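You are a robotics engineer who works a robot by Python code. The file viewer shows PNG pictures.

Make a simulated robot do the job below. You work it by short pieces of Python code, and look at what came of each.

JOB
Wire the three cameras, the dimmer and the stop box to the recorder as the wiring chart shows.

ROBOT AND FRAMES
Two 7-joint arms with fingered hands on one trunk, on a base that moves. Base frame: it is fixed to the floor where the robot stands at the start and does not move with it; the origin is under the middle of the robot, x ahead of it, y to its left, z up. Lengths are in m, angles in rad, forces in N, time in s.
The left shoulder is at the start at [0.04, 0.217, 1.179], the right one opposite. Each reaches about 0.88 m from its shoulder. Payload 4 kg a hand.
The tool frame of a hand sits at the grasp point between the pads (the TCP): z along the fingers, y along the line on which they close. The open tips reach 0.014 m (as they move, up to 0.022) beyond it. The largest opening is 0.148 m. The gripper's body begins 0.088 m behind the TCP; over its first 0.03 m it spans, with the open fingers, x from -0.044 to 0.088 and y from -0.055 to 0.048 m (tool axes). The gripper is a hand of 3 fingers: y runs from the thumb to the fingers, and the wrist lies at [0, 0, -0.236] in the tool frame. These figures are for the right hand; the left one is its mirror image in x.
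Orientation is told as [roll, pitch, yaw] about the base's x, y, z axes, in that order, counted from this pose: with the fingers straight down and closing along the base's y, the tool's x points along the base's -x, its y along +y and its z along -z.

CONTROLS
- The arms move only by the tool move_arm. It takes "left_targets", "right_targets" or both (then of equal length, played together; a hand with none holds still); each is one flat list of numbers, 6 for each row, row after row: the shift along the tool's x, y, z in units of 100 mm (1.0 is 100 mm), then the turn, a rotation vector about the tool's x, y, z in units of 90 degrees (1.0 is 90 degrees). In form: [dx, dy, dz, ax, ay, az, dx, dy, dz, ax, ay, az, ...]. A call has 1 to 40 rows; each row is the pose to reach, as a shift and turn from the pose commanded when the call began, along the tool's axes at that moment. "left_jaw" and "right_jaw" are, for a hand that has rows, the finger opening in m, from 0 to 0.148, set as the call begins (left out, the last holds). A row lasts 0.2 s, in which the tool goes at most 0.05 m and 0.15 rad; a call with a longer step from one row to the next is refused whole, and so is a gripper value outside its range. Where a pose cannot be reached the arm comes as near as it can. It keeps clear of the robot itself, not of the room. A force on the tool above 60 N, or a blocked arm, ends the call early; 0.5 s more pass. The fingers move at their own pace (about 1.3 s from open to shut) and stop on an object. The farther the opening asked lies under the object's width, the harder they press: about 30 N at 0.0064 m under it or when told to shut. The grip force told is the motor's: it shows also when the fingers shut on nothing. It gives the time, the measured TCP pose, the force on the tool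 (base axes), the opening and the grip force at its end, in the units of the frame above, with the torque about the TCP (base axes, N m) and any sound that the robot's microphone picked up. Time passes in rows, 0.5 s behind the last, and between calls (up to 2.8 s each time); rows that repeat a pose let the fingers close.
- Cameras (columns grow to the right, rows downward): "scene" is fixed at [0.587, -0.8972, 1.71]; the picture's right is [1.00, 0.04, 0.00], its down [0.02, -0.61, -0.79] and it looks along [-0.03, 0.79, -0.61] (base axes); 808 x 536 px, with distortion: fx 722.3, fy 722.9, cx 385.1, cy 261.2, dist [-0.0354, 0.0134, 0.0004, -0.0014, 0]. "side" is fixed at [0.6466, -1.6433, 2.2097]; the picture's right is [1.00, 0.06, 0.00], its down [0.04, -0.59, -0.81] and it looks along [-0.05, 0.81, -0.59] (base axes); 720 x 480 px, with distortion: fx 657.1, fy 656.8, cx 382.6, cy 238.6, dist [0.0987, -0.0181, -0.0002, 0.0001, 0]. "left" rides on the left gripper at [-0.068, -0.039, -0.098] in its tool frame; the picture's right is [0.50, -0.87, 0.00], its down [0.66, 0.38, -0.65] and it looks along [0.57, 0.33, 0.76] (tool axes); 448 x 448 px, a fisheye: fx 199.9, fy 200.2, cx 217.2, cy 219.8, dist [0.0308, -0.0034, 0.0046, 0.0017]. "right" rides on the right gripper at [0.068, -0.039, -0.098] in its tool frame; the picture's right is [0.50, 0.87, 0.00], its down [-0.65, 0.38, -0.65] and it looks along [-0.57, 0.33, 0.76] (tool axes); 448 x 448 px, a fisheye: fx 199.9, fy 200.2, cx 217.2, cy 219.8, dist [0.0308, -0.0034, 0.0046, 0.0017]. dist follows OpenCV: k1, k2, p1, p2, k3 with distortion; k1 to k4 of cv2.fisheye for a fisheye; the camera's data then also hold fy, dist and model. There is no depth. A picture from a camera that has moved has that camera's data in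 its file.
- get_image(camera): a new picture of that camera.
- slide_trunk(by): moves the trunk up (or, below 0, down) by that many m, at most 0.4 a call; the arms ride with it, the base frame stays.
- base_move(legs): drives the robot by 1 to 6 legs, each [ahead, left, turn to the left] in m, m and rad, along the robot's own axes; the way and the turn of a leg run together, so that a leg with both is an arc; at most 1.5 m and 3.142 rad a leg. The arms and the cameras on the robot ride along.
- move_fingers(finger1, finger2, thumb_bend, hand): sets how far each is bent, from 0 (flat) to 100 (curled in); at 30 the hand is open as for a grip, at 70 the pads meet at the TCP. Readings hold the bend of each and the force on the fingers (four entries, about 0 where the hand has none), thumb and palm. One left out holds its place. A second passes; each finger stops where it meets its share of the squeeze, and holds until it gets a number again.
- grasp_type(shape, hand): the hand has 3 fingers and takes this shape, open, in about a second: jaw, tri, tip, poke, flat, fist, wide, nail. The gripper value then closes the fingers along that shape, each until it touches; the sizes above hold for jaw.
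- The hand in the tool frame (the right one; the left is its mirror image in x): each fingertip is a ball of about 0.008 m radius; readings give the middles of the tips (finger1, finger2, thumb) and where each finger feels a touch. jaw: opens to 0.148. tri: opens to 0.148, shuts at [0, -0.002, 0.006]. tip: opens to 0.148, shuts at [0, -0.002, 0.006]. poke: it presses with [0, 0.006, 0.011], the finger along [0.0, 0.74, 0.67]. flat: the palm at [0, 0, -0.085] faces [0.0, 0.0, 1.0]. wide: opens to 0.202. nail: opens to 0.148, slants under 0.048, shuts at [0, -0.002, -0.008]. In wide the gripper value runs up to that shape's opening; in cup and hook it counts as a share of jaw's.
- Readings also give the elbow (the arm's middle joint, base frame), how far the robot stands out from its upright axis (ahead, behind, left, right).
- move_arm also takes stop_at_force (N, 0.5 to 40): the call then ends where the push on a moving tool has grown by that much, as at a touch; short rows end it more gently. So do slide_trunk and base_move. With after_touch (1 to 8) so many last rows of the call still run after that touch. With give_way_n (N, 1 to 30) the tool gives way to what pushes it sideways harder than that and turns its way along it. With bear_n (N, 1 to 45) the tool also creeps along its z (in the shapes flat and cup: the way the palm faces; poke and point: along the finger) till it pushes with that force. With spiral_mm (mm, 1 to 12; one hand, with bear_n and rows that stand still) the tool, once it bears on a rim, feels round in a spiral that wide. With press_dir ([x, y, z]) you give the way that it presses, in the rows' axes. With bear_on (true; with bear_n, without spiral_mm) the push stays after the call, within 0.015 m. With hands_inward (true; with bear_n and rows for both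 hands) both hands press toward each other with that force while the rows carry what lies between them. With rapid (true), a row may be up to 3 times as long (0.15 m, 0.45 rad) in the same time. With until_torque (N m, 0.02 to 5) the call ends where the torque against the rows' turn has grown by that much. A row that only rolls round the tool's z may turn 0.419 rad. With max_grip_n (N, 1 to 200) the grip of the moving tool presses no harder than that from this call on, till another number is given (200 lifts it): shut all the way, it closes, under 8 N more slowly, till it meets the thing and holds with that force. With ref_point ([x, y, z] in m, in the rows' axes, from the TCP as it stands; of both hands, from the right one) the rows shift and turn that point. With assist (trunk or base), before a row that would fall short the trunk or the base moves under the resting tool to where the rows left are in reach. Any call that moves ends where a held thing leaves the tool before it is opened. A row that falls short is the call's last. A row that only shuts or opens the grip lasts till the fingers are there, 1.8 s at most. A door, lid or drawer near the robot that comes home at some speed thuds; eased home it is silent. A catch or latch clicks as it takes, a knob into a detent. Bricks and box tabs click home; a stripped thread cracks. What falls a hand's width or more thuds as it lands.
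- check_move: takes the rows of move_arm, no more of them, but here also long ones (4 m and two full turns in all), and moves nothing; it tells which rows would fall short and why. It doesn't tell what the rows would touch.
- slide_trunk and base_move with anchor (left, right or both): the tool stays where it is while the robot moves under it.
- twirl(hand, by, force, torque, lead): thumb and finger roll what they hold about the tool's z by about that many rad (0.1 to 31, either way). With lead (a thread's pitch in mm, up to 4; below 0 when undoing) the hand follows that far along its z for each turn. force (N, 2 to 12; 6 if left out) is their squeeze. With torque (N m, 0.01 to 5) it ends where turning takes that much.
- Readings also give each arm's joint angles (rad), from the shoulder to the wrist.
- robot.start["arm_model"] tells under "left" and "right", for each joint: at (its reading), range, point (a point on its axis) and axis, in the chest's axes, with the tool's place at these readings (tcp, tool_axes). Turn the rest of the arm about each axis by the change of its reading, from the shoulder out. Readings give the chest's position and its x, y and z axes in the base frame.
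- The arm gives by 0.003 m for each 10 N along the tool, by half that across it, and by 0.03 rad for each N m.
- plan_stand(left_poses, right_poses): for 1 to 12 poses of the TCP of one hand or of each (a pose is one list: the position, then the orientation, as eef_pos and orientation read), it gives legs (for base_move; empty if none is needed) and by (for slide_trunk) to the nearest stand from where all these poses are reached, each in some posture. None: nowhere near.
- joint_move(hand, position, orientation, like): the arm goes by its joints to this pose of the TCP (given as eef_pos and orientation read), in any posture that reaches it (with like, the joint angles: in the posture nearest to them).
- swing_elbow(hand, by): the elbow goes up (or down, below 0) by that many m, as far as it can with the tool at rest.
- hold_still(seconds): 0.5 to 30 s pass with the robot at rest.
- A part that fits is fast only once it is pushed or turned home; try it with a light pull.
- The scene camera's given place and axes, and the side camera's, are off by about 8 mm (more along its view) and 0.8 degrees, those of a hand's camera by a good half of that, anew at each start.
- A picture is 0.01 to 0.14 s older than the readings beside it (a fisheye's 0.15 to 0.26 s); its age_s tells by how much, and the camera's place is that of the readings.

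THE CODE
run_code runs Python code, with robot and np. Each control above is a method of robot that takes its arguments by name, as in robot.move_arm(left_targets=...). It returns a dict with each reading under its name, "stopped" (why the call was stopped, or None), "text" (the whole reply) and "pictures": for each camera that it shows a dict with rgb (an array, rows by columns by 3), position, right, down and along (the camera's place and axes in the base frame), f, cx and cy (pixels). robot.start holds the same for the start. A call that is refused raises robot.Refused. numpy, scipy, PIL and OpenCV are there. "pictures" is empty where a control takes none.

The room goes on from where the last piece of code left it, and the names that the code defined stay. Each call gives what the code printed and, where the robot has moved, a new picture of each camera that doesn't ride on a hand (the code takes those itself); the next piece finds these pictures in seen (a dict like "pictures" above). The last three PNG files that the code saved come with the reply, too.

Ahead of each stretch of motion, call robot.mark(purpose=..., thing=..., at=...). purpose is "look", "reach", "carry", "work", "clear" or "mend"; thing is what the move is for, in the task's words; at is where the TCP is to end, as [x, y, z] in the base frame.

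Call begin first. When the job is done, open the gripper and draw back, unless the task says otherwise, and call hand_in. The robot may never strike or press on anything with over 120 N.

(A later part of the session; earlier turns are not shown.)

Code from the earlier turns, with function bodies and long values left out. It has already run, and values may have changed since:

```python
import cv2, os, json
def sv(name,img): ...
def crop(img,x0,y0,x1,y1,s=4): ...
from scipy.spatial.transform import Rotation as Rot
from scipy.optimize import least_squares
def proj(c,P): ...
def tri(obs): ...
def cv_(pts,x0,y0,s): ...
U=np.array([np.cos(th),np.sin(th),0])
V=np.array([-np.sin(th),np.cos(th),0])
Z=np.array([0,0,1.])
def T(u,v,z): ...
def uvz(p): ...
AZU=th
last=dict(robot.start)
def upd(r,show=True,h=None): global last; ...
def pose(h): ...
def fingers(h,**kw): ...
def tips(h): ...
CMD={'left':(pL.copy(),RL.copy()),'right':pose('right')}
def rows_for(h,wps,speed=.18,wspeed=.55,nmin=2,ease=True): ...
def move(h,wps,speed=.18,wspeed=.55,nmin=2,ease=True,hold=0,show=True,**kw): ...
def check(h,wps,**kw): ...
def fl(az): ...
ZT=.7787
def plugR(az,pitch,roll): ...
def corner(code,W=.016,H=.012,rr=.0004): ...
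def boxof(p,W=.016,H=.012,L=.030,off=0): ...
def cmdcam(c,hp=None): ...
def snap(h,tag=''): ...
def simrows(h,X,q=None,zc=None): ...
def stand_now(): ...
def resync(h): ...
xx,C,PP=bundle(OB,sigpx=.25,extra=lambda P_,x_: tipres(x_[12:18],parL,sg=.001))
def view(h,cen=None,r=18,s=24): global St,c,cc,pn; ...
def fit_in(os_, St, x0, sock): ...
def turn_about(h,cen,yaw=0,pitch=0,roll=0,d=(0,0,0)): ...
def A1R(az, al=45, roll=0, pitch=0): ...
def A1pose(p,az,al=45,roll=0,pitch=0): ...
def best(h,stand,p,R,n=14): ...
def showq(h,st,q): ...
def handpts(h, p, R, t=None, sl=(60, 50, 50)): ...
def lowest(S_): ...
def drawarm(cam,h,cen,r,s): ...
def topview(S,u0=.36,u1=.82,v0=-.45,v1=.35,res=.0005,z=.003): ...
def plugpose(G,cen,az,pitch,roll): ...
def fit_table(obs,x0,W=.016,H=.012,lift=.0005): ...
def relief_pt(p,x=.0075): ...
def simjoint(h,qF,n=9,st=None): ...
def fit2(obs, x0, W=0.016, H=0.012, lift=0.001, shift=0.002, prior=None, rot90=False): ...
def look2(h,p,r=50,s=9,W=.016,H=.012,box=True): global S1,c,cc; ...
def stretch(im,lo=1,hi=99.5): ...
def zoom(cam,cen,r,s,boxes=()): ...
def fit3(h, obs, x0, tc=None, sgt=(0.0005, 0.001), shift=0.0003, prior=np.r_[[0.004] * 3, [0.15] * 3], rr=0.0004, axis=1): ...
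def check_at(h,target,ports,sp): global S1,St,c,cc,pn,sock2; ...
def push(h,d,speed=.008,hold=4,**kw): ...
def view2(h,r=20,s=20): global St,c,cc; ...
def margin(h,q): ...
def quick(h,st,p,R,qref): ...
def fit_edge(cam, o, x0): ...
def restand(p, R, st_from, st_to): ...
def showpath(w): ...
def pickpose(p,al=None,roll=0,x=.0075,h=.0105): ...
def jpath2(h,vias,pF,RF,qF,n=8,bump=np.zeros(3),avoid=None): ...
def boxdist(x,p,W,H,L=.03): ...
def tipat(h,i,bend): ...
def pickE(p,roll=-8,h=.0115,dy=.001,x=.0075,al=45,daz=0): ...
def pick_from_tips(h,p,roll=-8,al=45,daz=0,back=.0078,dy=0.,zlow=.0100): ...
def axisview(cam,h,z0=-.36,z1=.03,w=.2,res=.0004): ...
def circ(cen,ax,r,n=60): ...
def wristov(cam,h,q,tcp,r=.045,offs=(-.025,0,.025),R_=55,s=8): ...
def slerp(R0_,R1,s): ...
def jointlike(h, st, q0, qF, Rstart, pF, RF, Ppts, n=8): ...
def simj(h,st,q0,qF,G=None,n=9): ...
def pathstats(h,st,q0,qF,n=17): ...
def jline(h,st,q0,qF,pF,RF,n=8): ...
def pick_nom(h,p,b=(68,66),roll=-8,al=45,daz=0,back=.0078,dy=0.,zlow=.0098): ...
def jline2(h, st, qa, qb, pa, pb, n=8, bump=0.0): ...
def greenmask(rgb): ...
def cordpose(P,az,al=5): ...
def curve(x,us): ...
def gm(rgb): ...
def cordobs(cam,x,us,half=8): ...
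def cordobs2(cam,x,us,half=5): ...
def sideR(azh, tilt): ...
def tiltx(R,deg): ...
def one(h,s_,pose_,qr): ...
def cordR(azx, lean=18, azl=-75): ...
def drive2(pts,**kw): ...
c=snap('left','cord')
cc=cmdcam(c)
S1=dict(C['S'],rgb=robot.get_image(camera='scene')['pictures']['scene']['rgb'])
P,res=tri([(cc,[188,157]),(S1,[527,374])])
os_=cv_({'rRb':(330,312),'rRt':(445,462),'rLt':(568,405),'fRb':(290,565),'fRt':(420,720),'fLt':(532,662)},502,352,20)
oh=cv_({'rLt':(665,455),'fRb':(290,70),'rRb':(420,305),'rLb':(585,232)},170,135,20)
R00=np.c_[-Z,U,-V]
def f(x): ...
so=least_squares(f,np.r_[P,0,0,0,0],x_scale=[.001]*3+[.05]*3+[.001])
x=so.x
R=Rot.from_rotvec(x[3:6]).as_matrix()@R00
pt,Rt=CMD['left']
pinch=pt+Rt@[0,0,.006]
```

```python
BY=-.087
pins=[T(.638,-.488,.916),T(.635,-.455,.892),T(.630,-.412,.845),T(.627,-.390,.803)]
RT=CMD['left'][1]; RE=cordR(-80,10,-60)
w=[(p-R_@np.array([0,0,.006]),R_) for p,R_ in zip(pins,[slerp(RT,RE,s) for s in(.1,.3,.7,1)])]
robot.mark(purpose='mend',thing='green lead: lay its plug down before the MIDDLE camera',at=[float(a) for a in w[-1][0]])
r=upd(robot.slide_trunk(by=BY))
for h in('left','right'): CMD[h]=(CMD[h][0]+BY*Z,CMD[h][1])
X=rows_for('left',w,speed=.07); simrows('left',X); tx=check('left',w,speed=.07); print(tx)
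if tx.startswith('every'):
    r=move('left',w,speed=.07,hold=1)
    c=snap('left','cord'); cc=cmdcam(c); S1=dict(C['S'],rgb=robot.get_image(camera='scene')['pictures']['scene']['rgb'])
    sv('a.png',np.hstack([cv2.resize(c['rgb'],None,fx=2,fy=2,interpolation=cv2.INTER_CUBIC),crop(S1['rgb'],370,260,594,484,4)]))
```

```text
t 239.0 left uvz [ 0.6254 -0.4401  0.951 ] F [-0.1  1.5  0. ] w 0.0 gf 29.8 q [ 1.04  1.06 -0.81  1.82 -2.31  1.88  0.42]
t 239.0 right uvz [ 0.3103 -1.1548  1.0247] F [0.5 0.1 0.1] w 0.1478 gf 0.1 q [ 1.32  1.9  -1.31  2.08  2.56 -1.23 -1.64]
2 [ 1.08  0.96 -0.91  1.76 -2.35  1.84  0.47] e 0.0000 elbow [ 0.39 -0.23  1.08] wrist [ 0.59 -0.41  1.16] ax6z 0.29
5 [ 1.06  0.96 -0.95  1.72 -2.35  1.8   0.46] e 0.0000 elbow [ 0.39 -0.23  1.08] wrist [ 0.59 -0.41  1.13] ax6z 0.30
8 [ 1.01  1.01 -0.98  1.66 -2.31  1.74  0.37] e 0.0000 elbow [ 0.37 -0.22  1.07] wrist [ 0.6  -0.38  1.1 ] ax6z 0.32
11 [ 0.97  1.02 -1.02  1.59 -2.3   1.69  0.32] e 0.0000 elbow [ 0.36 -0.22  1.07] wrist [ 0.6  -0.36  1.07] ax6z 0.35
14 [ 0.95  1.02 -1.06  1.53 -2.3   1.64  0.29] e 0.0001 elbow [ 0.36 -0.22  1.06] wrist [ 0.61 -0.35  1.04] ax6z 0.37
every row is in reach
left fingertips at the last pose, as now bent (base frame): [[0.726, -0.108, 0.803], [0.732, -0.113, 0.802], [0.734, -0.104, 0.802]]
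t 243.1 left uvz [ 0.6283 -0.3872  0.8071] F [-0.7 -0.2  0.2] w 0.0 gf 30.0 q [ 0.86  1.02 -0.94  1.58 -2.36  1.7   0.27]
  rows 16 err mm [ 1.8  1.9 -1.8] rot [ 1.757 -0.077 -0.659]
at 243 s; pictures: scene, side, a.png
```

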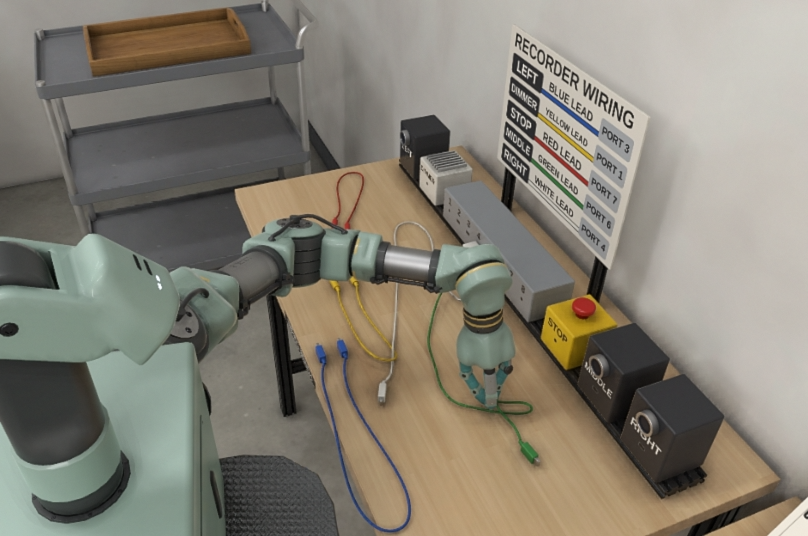

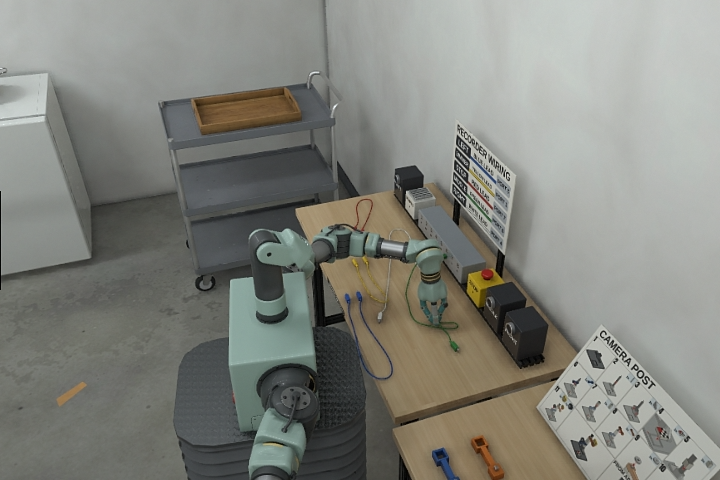

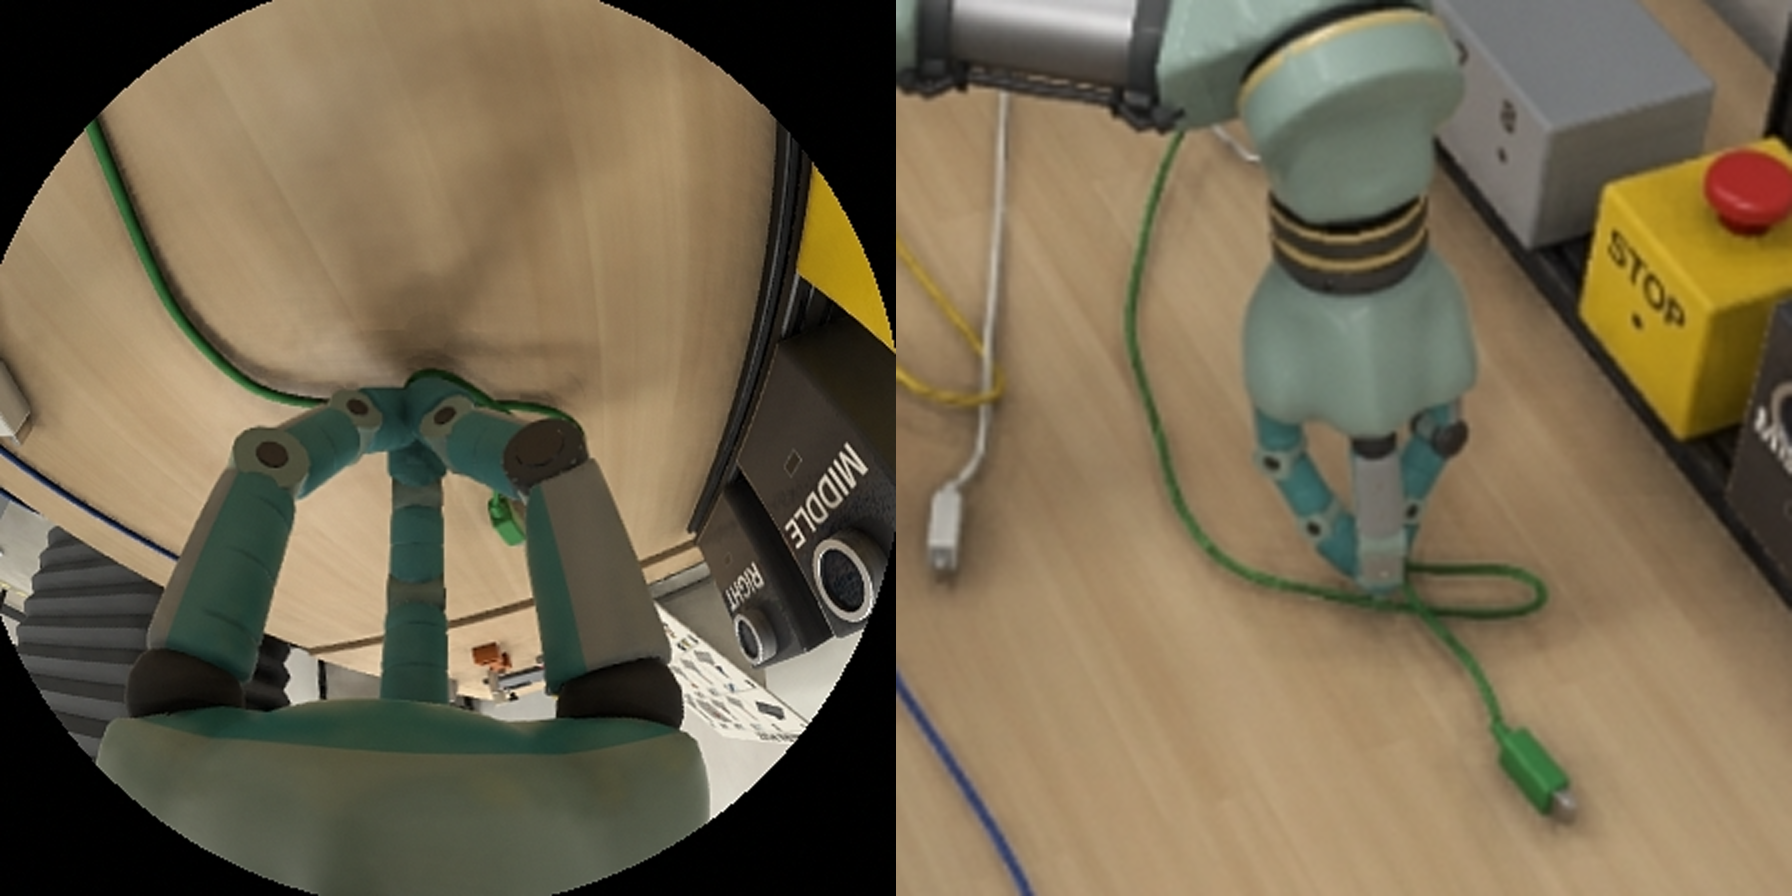

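```python
import types,builtins,dis
names={}
def gl_(co):
    s=set(i.argval for i in dis.get_instructions(co) if i.opname=='LOAD_GLOBAL')
    for k in co.co_consts:
        if isinstance(k,types.CodeType): s|=gl_(k)
    return s
for n,fn in list(globals().items()):
    if isinstance(fn,types.FunctionType) and fn.__globals__ is globals():
        for g_ in gl_(fn.__code__):
            if g_ in globals() and not isinstance(globals()[g_],(types.FunctionType,types.ModuleType,type)): names.setdefault(g_,[]).append(n)
for k,v in names.items(): print(k,v[:6])
```

```text
V ['T', 'uvz', 'topview', 'blob', 'rowfit', 'look_row']
U ['T', 'uvz', 'topview', 'f', 'rowfit', 'slot']
Z ['T', 'gripR', 'pinch_t', 'tipres', 'ballmid', 'boxpts']
R00 ['Rof', 'oof', 'f']
AM ['fk', 'ik_step', 'best_ik', 'all_ik', 'sim_path', 'simw']
E ['gripR', 'pinch_t', 'ballmid']
ALPHA ['gripR', 'P_']
st ['best_ik']
ZT ['topview', 'topple', 'P_', 'lowest', 'fit_table', 'fit2']
AZU ['sim_path', 'fitbox', 'simw', 'fitplug', 'toolfor', 'fitplug2']
last ['upd', 'pose', 'drive', 'robot2base', 'tips', '_snap']
LOG ['upd', 'touches']
CMD ['snap', 'rows_for', 'move', 'cmdcam', 'inhand', 'simrows']
robot ['drive', 'jmove', 'fingers', 'move', 'check', 'topple']
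NOM ['handpose', 'mountcam', 'toolcam', 'report', 'handpts']
S ['bundle']
PICS ['bundle', '_snap', 'resync']
x ['bundle']
D ['bundle']
TE ['tipdist', 'tipres']
cc ['f', 'after', 'view', 'look2', 'check_at', 'view2']
S1 ['f', 'look2', 'check_at']
os_ ['f']
oh ['f']
mR ['hc', 'cmdcam']
mL ['hc', 'cmdcam']
EDG ['overlay']
g ['P_']
AL ['P_']
az ['P_']
rho ['P_']
half ['P_']
l_ ['P_']
azw2 ['P_']
FDIR ['gR', 'gP', 'chain', 'pinchframe', 'tipat', 'pick_nom']
TW ['mpt', 'fit2']
TH ['mpt', 'fit2']
TL ['toolfor', 'fitplug2', 'tipof', 'fit_in', 'fit2', 'fit3']
PITCH ['rowfit', 'look_row', 'scene_tied', 'relocate', 'check_at']
pn ['after', 'view', 'check_at']
C ['after', 'look2', 'check_at']
G ['after', 'view', 'check_at', 'view2']
c ['after', 'view', 'look2', 'check_at', 'view2']
St ['after', 'view', 'check_at', 'view2']
sock ['view', 'fit3', 'check_at', 'view2']
MID ['A1pose']
ALP ['pickpose']
at 243 s; pictures: none, as the robot has not moved
```

```python
R00=np.diag([-1.,1,-1]); print(Rot.from_matrix(pose('left')[1]@CMD['left'][1].T).as_rotvec().round(3))
pt,Rt=CMD['left']
robot.mark(purpose='mend',thing='green lead: let go of the cord',at=[float(a) for a in pt+.05*Z])
r=move('left',[(pt-.003*Z,Rt)],ease=False,left_jaw=.034,show=False); tips('left')
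r=move('left',[(pt+T(0,-.005,.05),Rt)],speed=.08,hold=1); tips('left')
c=snap('left','cord'); cc=cmdcam(c); S1=dict(C['S'],rgb=robot.get_image(camera='scene')['pictures']['scene']['rgb'])
sv('a.png',np.hstack([cv2.resize(c['rgb'],None,fx=2,fy=2,interpolation=cv2.INTER_CUBIC),crop(S1['rgb'],420,340,580,500,5.6)]))
sv('b.png',zoom(S1,T(.633,-.49,.787),25,16))
```

```text
[ 0.001 -0.003 -0.004]
bend [60.0, 60.0, 61.0] rho [0.0249 0.0256 0.0263] z [0.0059 0.0062 0.0061] ff [0.1, 0.1, 0.0, 0.1, 0.1, 0.0] w 0.0351 gf 0.1 {'left_touch': [[-0.0087, 0.0048, 0.017], [0.0081, 0.0055, 0.0166], [0.0005, -0.0103, 0.0165]]}
t 245.5 left uvz [ 0.6275 -0.3935  0.8569] F [1.  0.2 0.3] w 0.0334 gf 0.0 q [ 0.97  1.04 -0.96  1.64 -2.36  1.82  0.27]
  rows 5 err mm [ 1.   0.6 -2. ] rot [-0.001 -0.002 -0.001]
bend [61.0, 61.0, 61.0] rho [0.0254 0.0244 0.0253] z [0.006  0.007  0.0062] ff [0.0, 0.0, 0.0, 0.1, 0.1, 0.0] w 0.0334 gf 0.0 {'left_touch': [[-0.0087, 0.0048, 0.017], [0.0081, 0.0055, 0.0166], [0.0005, -0.0103, 0.0165]]}
crop origin 496 423 scale 16 size 800
at 246 s; pictures: scene, side, a.png, b.png
```

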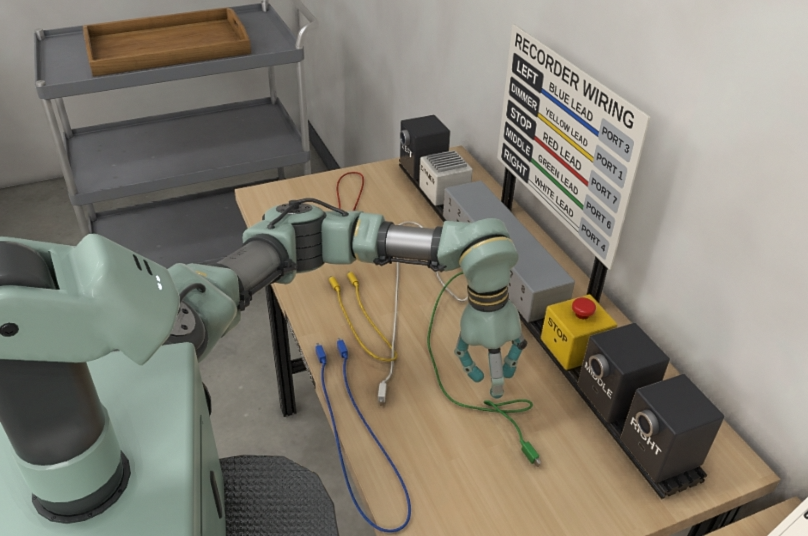

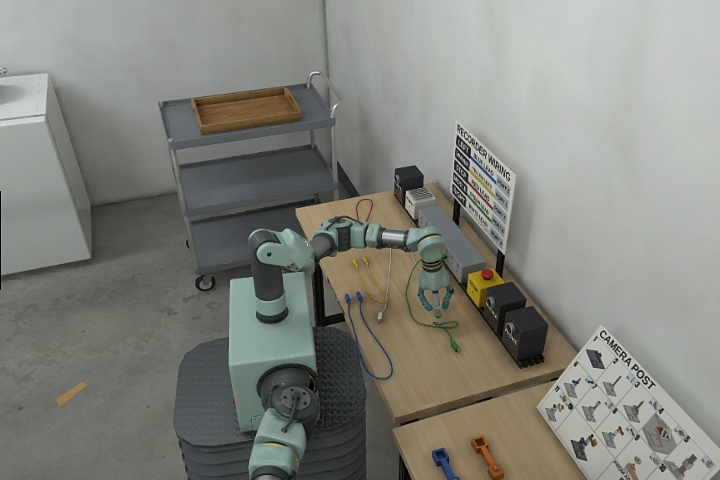

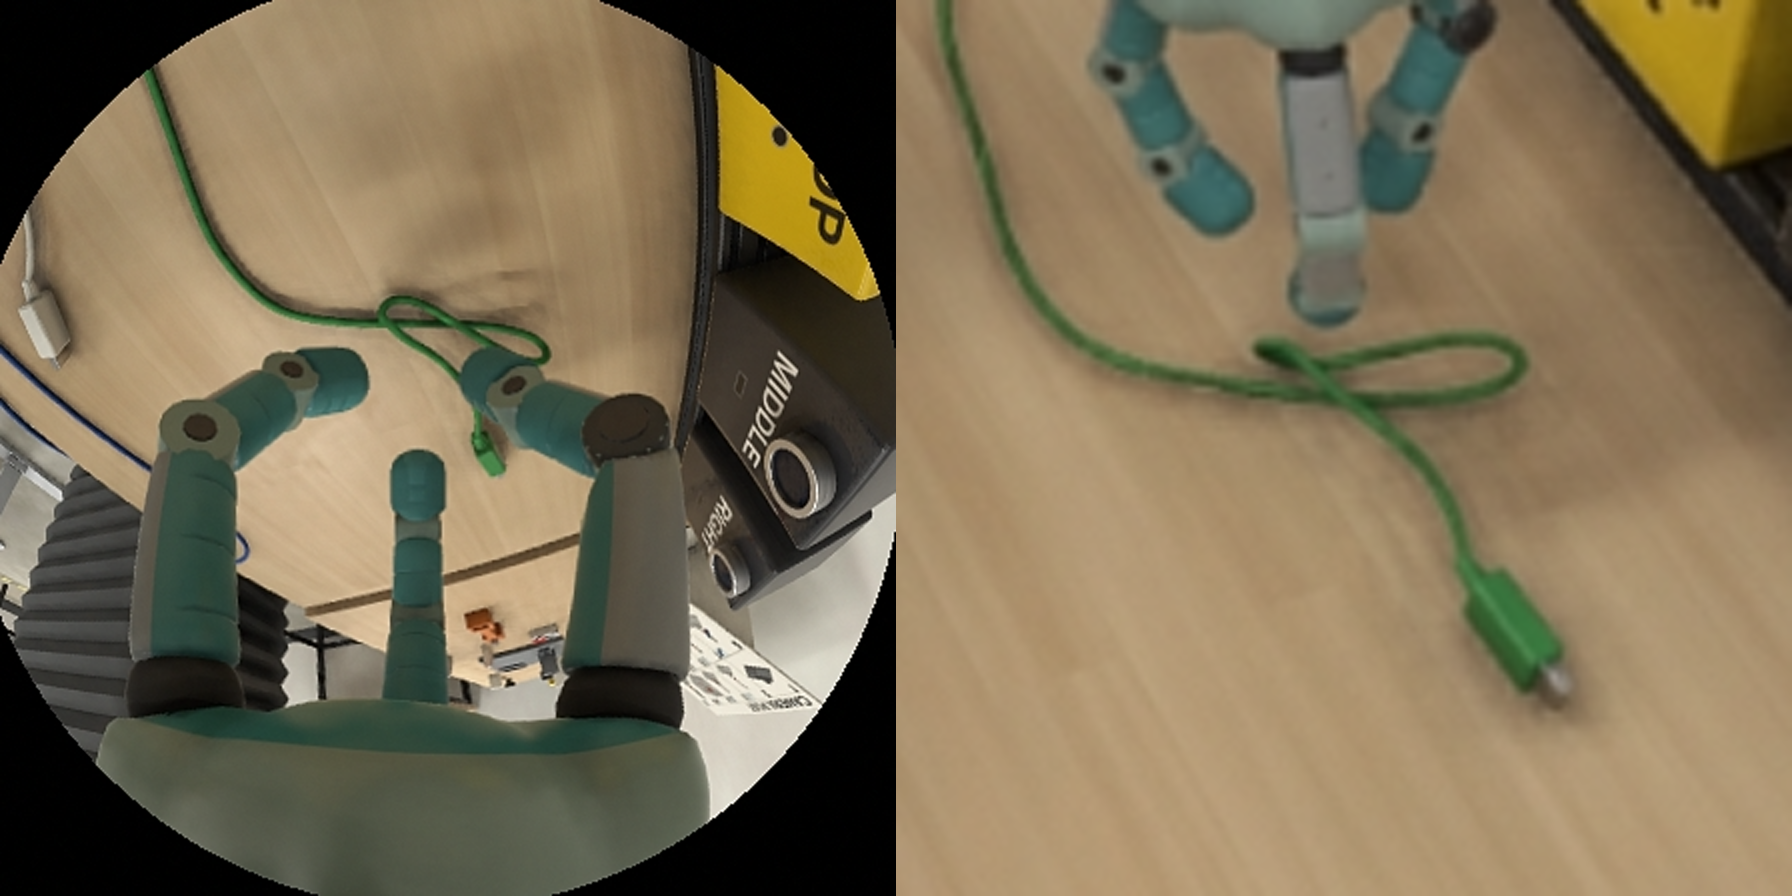

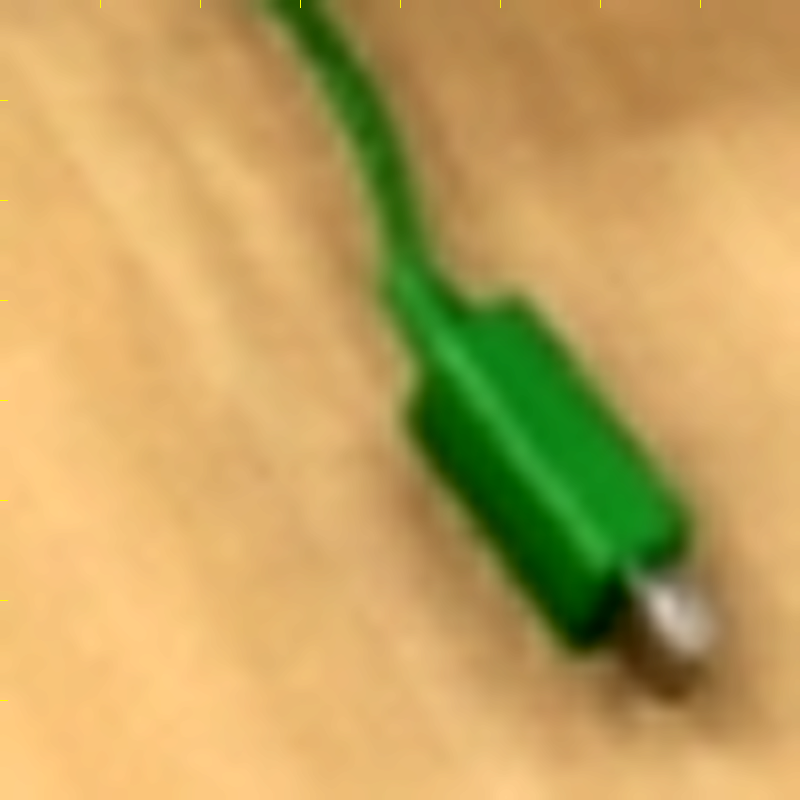

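```python
os_=cv_({'rRt':(430,345),'rLt':(520,292),'fRt':(612,568),'fLt':(695,522),'fRb':(578,658),'rRb':(402,420)},496,423,16)
g1=fit_edge(S1,os_,[.64,-.5,np.radians(-88)]); g1[:3]+=T(-.001,0,0)
pk=pick_nom('left',g1,b=(67,67),roll=-3.5)
pt,Rt=CMD['left']
w=[(pk[0]+T(-.003,.035,.062),slerp(Rt,pk[1],.6)),(pk[0]+.045*Z,pk[1]),(pk[0]+.025*Z,pk[1])]
X=rows_for('left',w,speed=.12,wspeed=.65); simrows('left',X); tx=check('left',w,speed=.12,wspeed=.65); print(tx)
if tx.startswith('every row'):
    robot.mark(purpose='reach',thing='green lead, second plug',at=[float(a) for a in pk[0]])
    r=move('left',w,speed=.12,wspeed=.65,left_jaw=.022)
    r=fingers('left',finger1=67,finger2=67); print(last['left_fingertips'])
    c=snap('left','g'); cc=cmdcam(c); S1=dict(C['S'],rgb=robot.get_image(camera='scene')['pictures']['scene']['rgb'])
    sv('a.png',np.hstack([zoom(cc,g1[:3]+.008*fl(g1[3])[0],22,20),zoom(S1,g1[:3],20,22)]))
```

```text
u,v [ 0.6412 -0.5025] az -85.2 rms 1.15
2 [ 0.95  1.04 -0.93  1.63 -2.3   1.72  0.12] e 0.0000 elbow [ 0.36 -0.21  1.07] wrist [ 0.6  -0.35  1.09] ax6z 0.31
5 [ 0.88  1.06 -0.88  1.64 -2.2   1.59 -0.1 ] e 0.0000 elbow [ 0.35 -0.2   1.06] wrist [ 0.59 -0.34  1.08] ax6z 0.22
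8 [ 0.82  1.06 -0.82  1.62 -2.05  1.47 -0.44] e 0.0000 elbow [ 0.34 -0.2   1.05] wrist [ 0.59 -0.33  1.07] ax6z 0.08
11 [ 0.79  1.03 -0.79  1.53 -1.89  1.43 -0.87] e 0.0000 elbow [ 0.34 -0.21  1.04] wrist [ 0.6  -0.32  1.05] ax6z -0.08
14 [ 0.81  0.96 -0.8   1.37 -1.74  1.48 -1.42] e 0.0000 elbow [ 0.36 -0.23  1.03] wrist [ 0.62 -0.31  1.03] ax6z -0.22
17 [ 0.83  0.92 -0.83  1.28 -1.7   1.53 -1.66] e 0.0001 elbow [ 0.37 -0.24  1.03] wrist [ 0.64 -0.31  1.01] ax6z -0.25
19 [ 0.8   0.9  -0.83  1.24 -1.69  1.5  -1.69] e 0.0000 elbow [ 0.37 -0.24  1.02] wrist [ 0.64 -0.31  0.99] ax6z -0.25
every row is in reach
left fingertips at the last pose, as now bent (base frame): [[0.795, -0.17, 0.808], [0.757, -0.19, 0.81], [0.789, -0.202, 0.835]]
t 250.1 left uvz [ 0.6402 -0.4798  0.8208] F [ 0.3  0.6 -0.3] w 0.0222 gf 0.1 q [ 0.78  0.93 -0.84  1.3  -1.67  1.46 -1.65]
  rows 20 err mm [ 1.3  0.3 -2.3] rot [-0.001  0.001  0.006]
bend [67.0, 67.0, 64.0] rho [0.0132 0.0137 0.0193] z [0.0058 0.006  0.0064] ff [0.1, 0.0, 0.1, 0.1, 0.0, 0.0] w 0.0132 gf 0.0 {'left_touch': [[-0.0087, 0.0048, 0.017], [0.0081, 0.0055, 0.0166], [0.0005, -0.0103, 0.0165]]}
[[-0.0108, 0.0076, 0.0058], [0.0121, 0.0065, 0.006], [0.0009, -0.0193, 0.0064]]
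crop origin 181 157 scale 20 size 880 
crop origin 509 432 scale 22 size 880
at 251 s; pictures: scene, side, a.png
```

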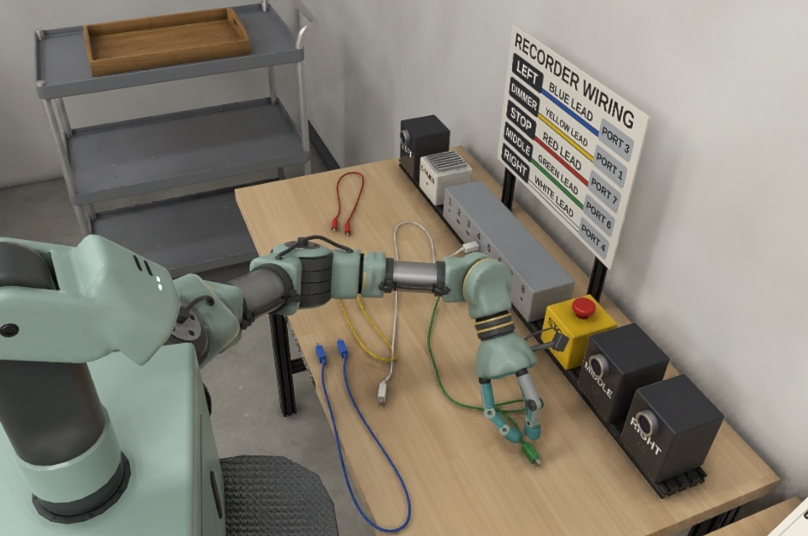

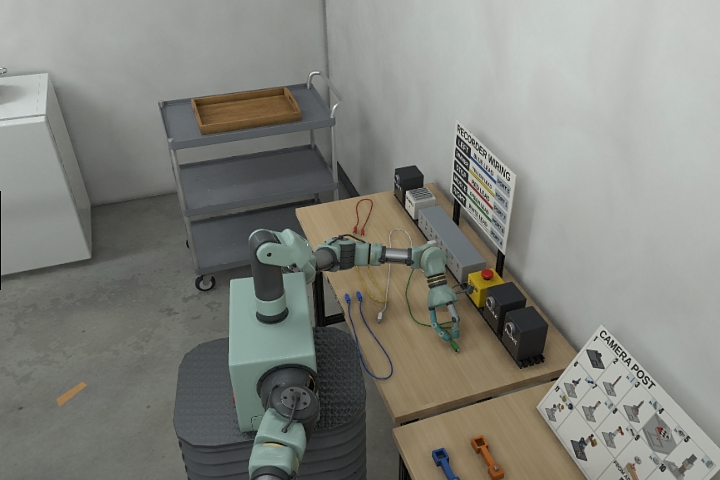

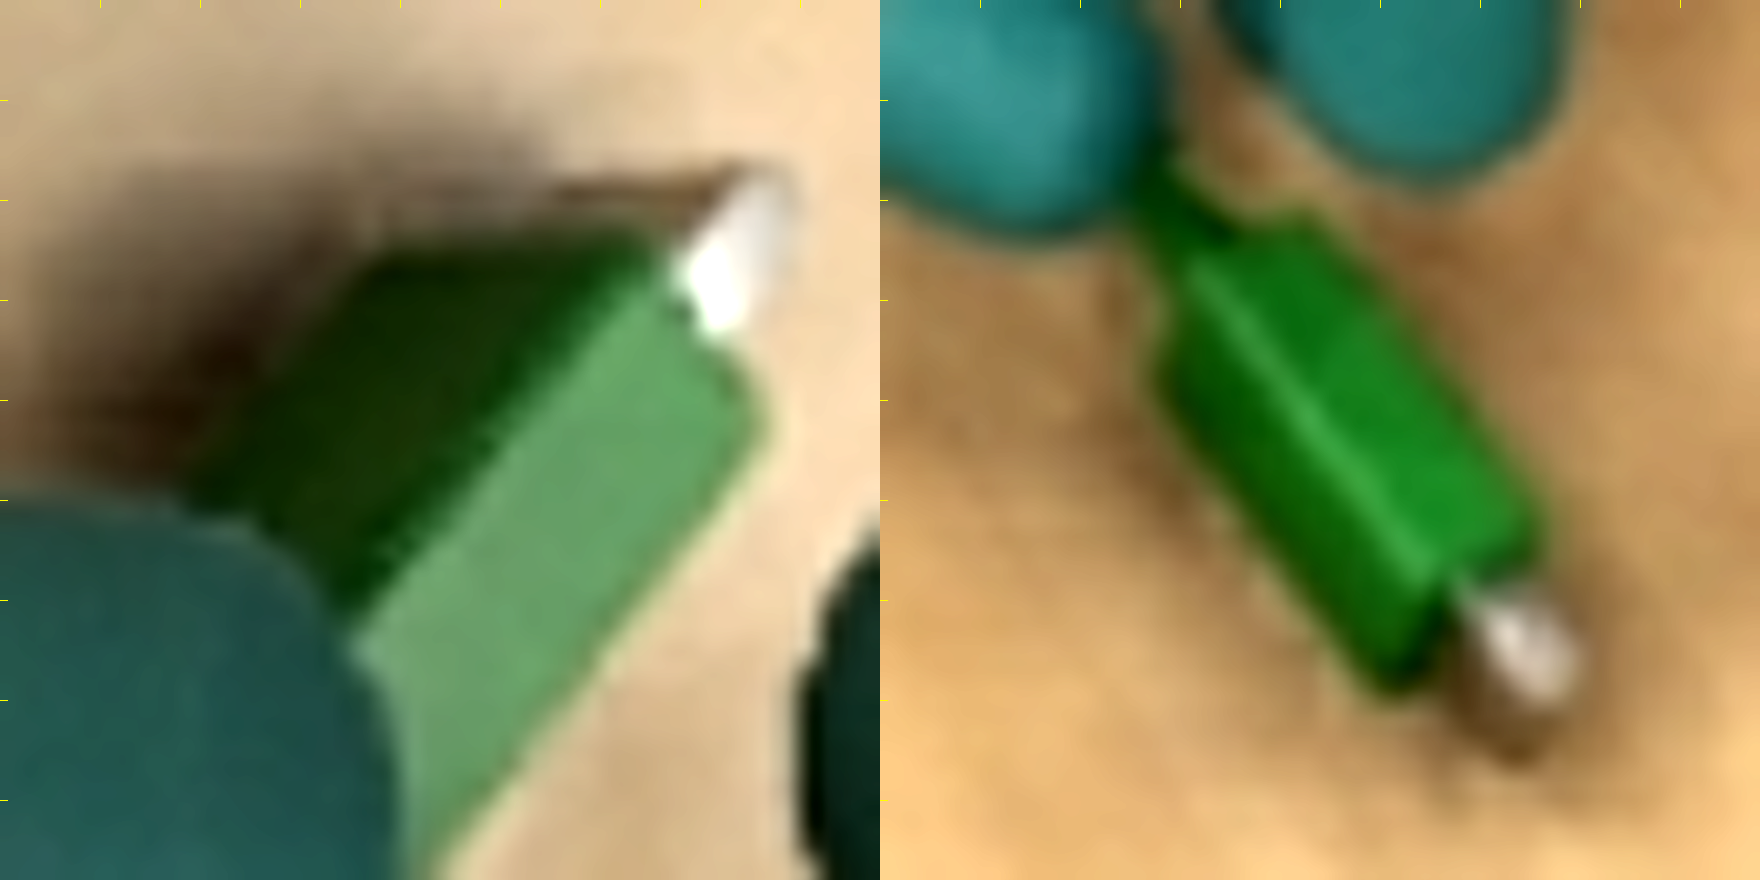

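```python
oh=cv_({'fLb':(375,255),'fLt':(645,228),'fRt':(772,418),'TLt':(765,160),'TRt':(805,215)},181,157,20)
os_=cv_({'rRt':(300,268),'rLt':(430,205),'fRt':(555,578),'fLt':(668,520),'fRb':(510,708),'rRb':(262,378)},509,432,22)
g1n=fit2([(cc,oh,.35),(S1,os_,.5)],g1,W=.012,H=.016,prior=np.r_[[.005]*3,.2,.2,.2],lift=.0015)
print('relief',uvz(relief_pt(g1n)))
bx=[boxof(g1n,.012,.016),boxof(g1n,.0045,.012,.009,.0195)]
sv('a.png',np.hstack([zoom(cc,g1n[:3],36,12,bx),zoom(S1,g1[:3],24,18,bx)]))
```

```text
centre [ 0.6388 -0.5037  0.7887] az -82.1 pitch -7.9 roll 0.9 rms 0.75 sd [0.3 0.8 1. ] [1.  1.1 1.4] shift [0.9 0.8 0.5]
relief [ 0.6357 -0.4816  0.7918]
crop origin 164 150 scale 12 size 864 
crop origin 505 428 scale 18 size 864
at 251 s; pictures: a.png
```

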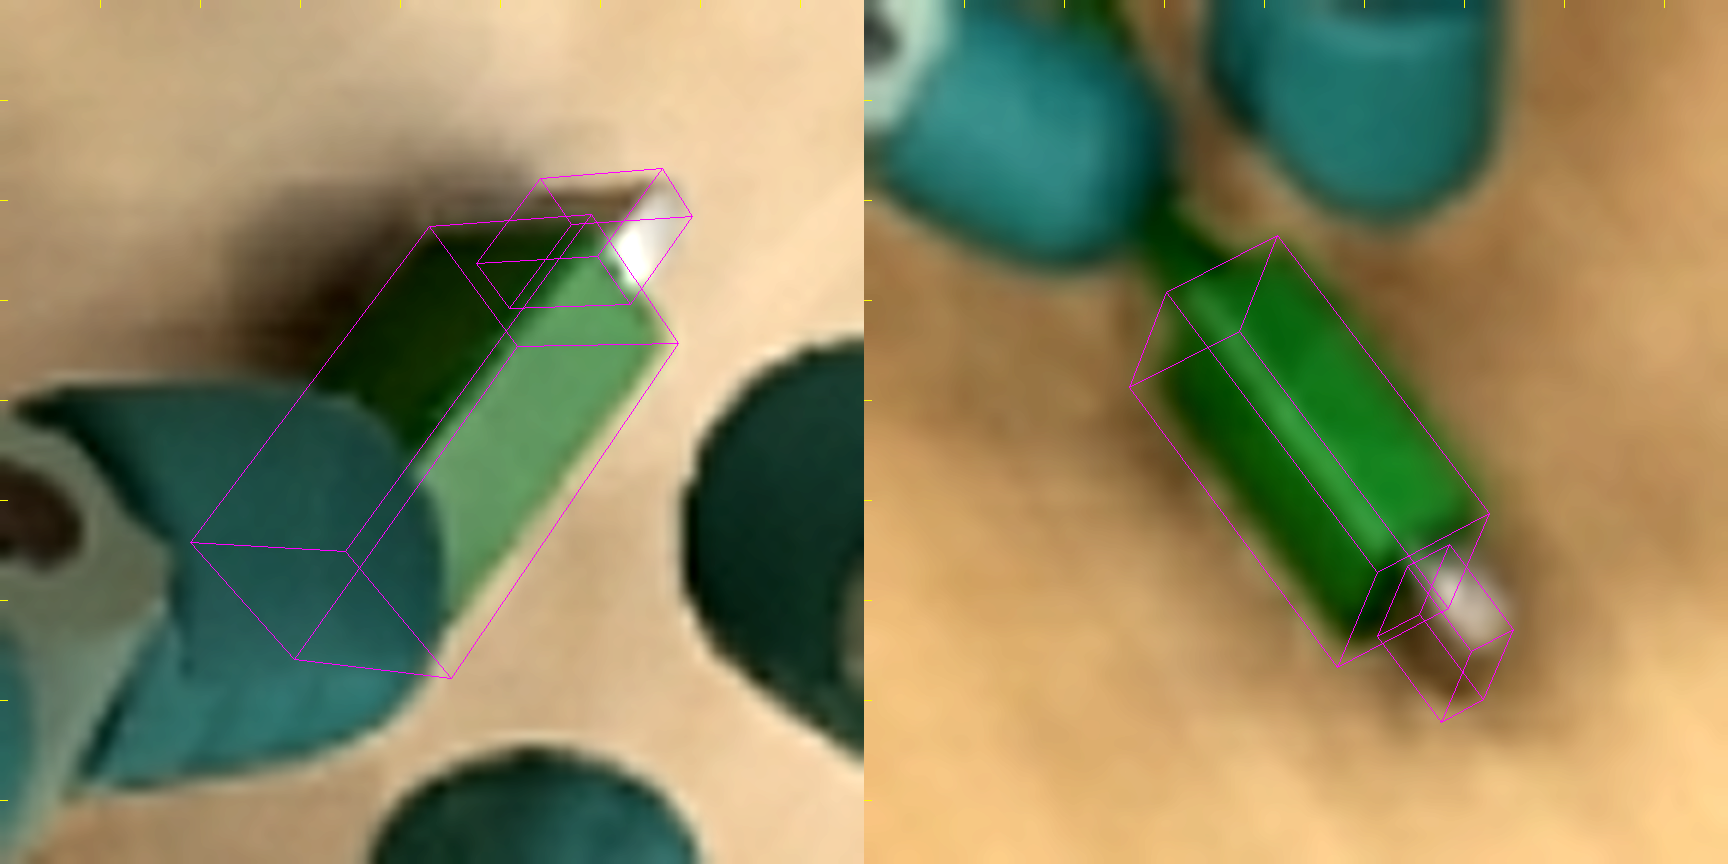

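```python
g1=g1n.copy(); g1[5]=0
def pick_air(p,al=47,roll=-7,back=.0073,dz=-.0007,dy=0.,mx=0.):
    R=A1R(np.degrees(p[3]-AZU),al,roll,np.degrees(p[4])); Rp=plugR(p[3],p[4],0)
    return p[:3]+Rp@np.array([-.015-back,dy,dz])-R@np.array([mx,.006,.0056]),R
t=np.array(last['left_fingertips']); pk=pick_air(g1,mx=t[:2,0].mean())
print([(((pk[0]+pk[1]@a)-g1[:3])@plugR(*g1[3:6])*1000).round(1) for a in t],[round(((pk[0]+pk[1]@a)[2]-ZT)*1000,1) for a in t])
r=move('left',[(pk[0]+.011*Z,pk[1]),pk],speed=.025,wspeed=.25,hold=2)
tips('left'); print(last['left_fingertips'])
look2('left',g1,W=.012,H=.016)
```

```text
[array([-23.2,  11.2,  -3.4]), array([-22.3, -11.4,   0.1]), array([-4.5,  1.9, 17.2])] [np.float64(9.8), np.float64(13.1), np.float64(27.6)]
t 253.0 left uvz [ 0.6378 -0.4822  0.7979] F [-0.5  1.   2.9] w 0.0126 gf 1.2 q [ 0.8   0.91 -0.89  1.31 -1.76  1.44 -1.5 ]
  rows 7 err mm [ 0.3  0.4 -1.1] rot [-0.    -0.002  0.002]
bend [67.0, 67.0, 64.0] rho [0.0127 0.0137 0.0193] z [0.0057 0.006  0.0064] ff [2.8, 0.0, 0.1, 0.0, 0.1, 0.1] w 0.0126 gf 1.2 {'left_touch': [[-0.0141, 0.0132, 0.0104], None, None]}
[[-0.0116, 0.0052, 0.0057], [0.0121, 0.0065, 0.006], [0.0009, -0.0193, 0.0064]]
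crop origin 163 149 scale 9 size 900 
crop origin 496 418 scale 15 size 900
at 253 s; pictures: scene, side, a.png
```

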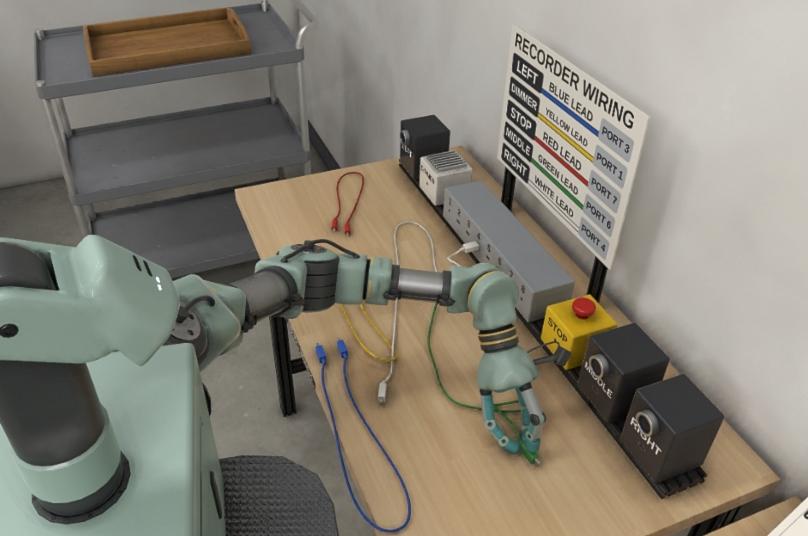

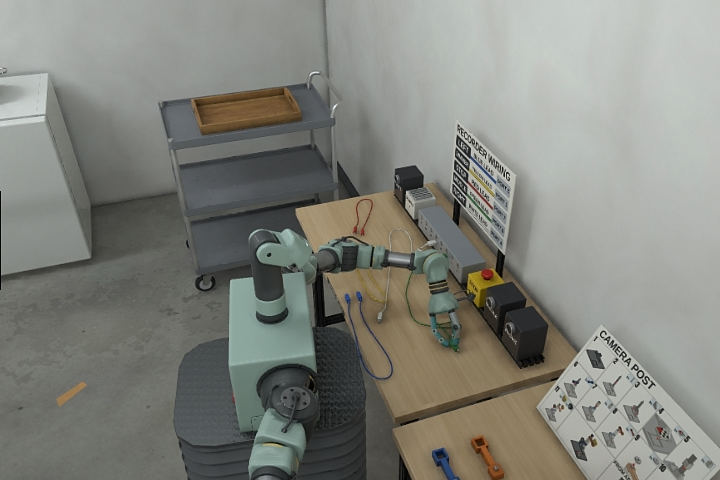

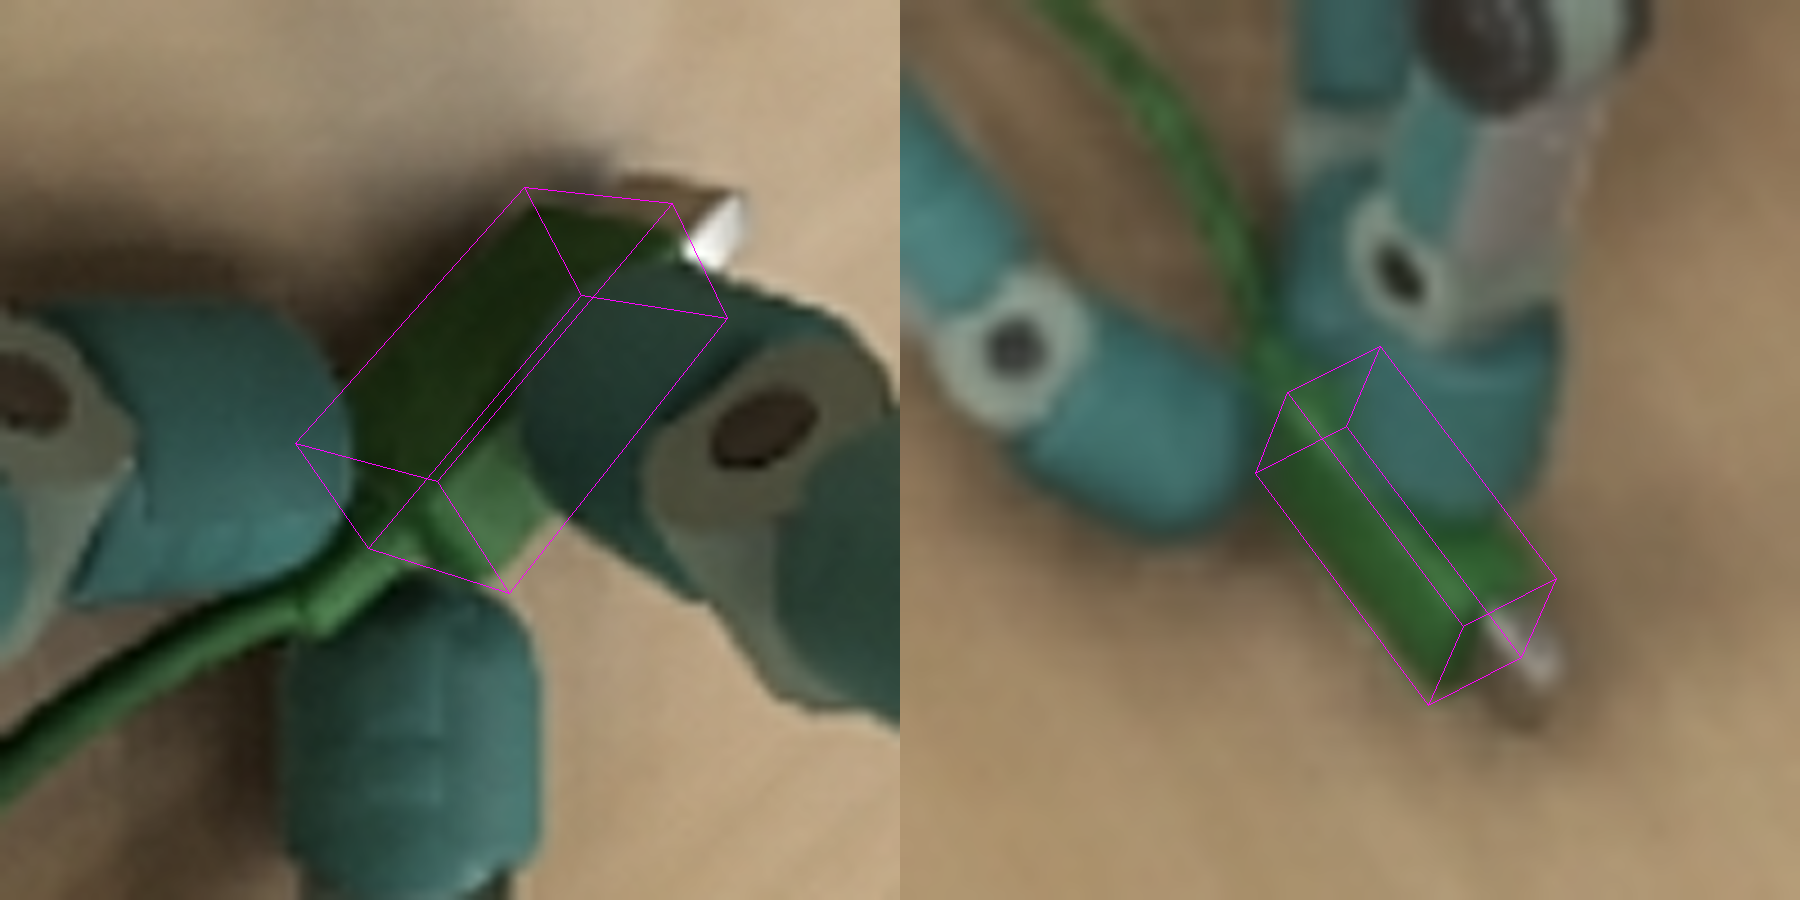

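```python
r=push('left',(0,0,2.2),hold=0)
if max(last['left_finger forces'])<.3:
    r=fingers('left',finger1=73,finger2=73); print(last['left_fingertips'],uvz(last['left_contact_force']))
look2('left',g1,W=.012,H=.016)
```

```text
t 254.1 left uvz [ 0.6384 -0.4829  0.8003] F [-0.4  0.1  0.7] w 0.0148 gf 0.6 q [ 0.81  0.91 -0.89  1.31 -1.76  1.45 -1.5 ]
  rows 2 err mm [ 0.9 -0.3 -0.9] rot [-0.001 -0.002  0.003]
bend [65.0, 67.0, 64.0] rho [0.0169 0.0137 0.0193] z [0.0071 0.006  0.0064] ff [1.0, 0.1, 0.0, 0.0, 0.1, 0.0] w 0.0148 gf 0.6 {'left_touch': [[-0.0105, 0.011, 0.0152], None, None]}
torque [0.008 0.018 0.05 ] [[-0.0152, 0.0074, 0.0071], [0.0121, 0.0065, 0.006], [0.0009, -0.0193, 0.0064]]
crop origin 161 148 scale 9 size 900 
crop origin 496 418 scale 15 size 900
at 254 s; pictures: scene, side, a.png
```

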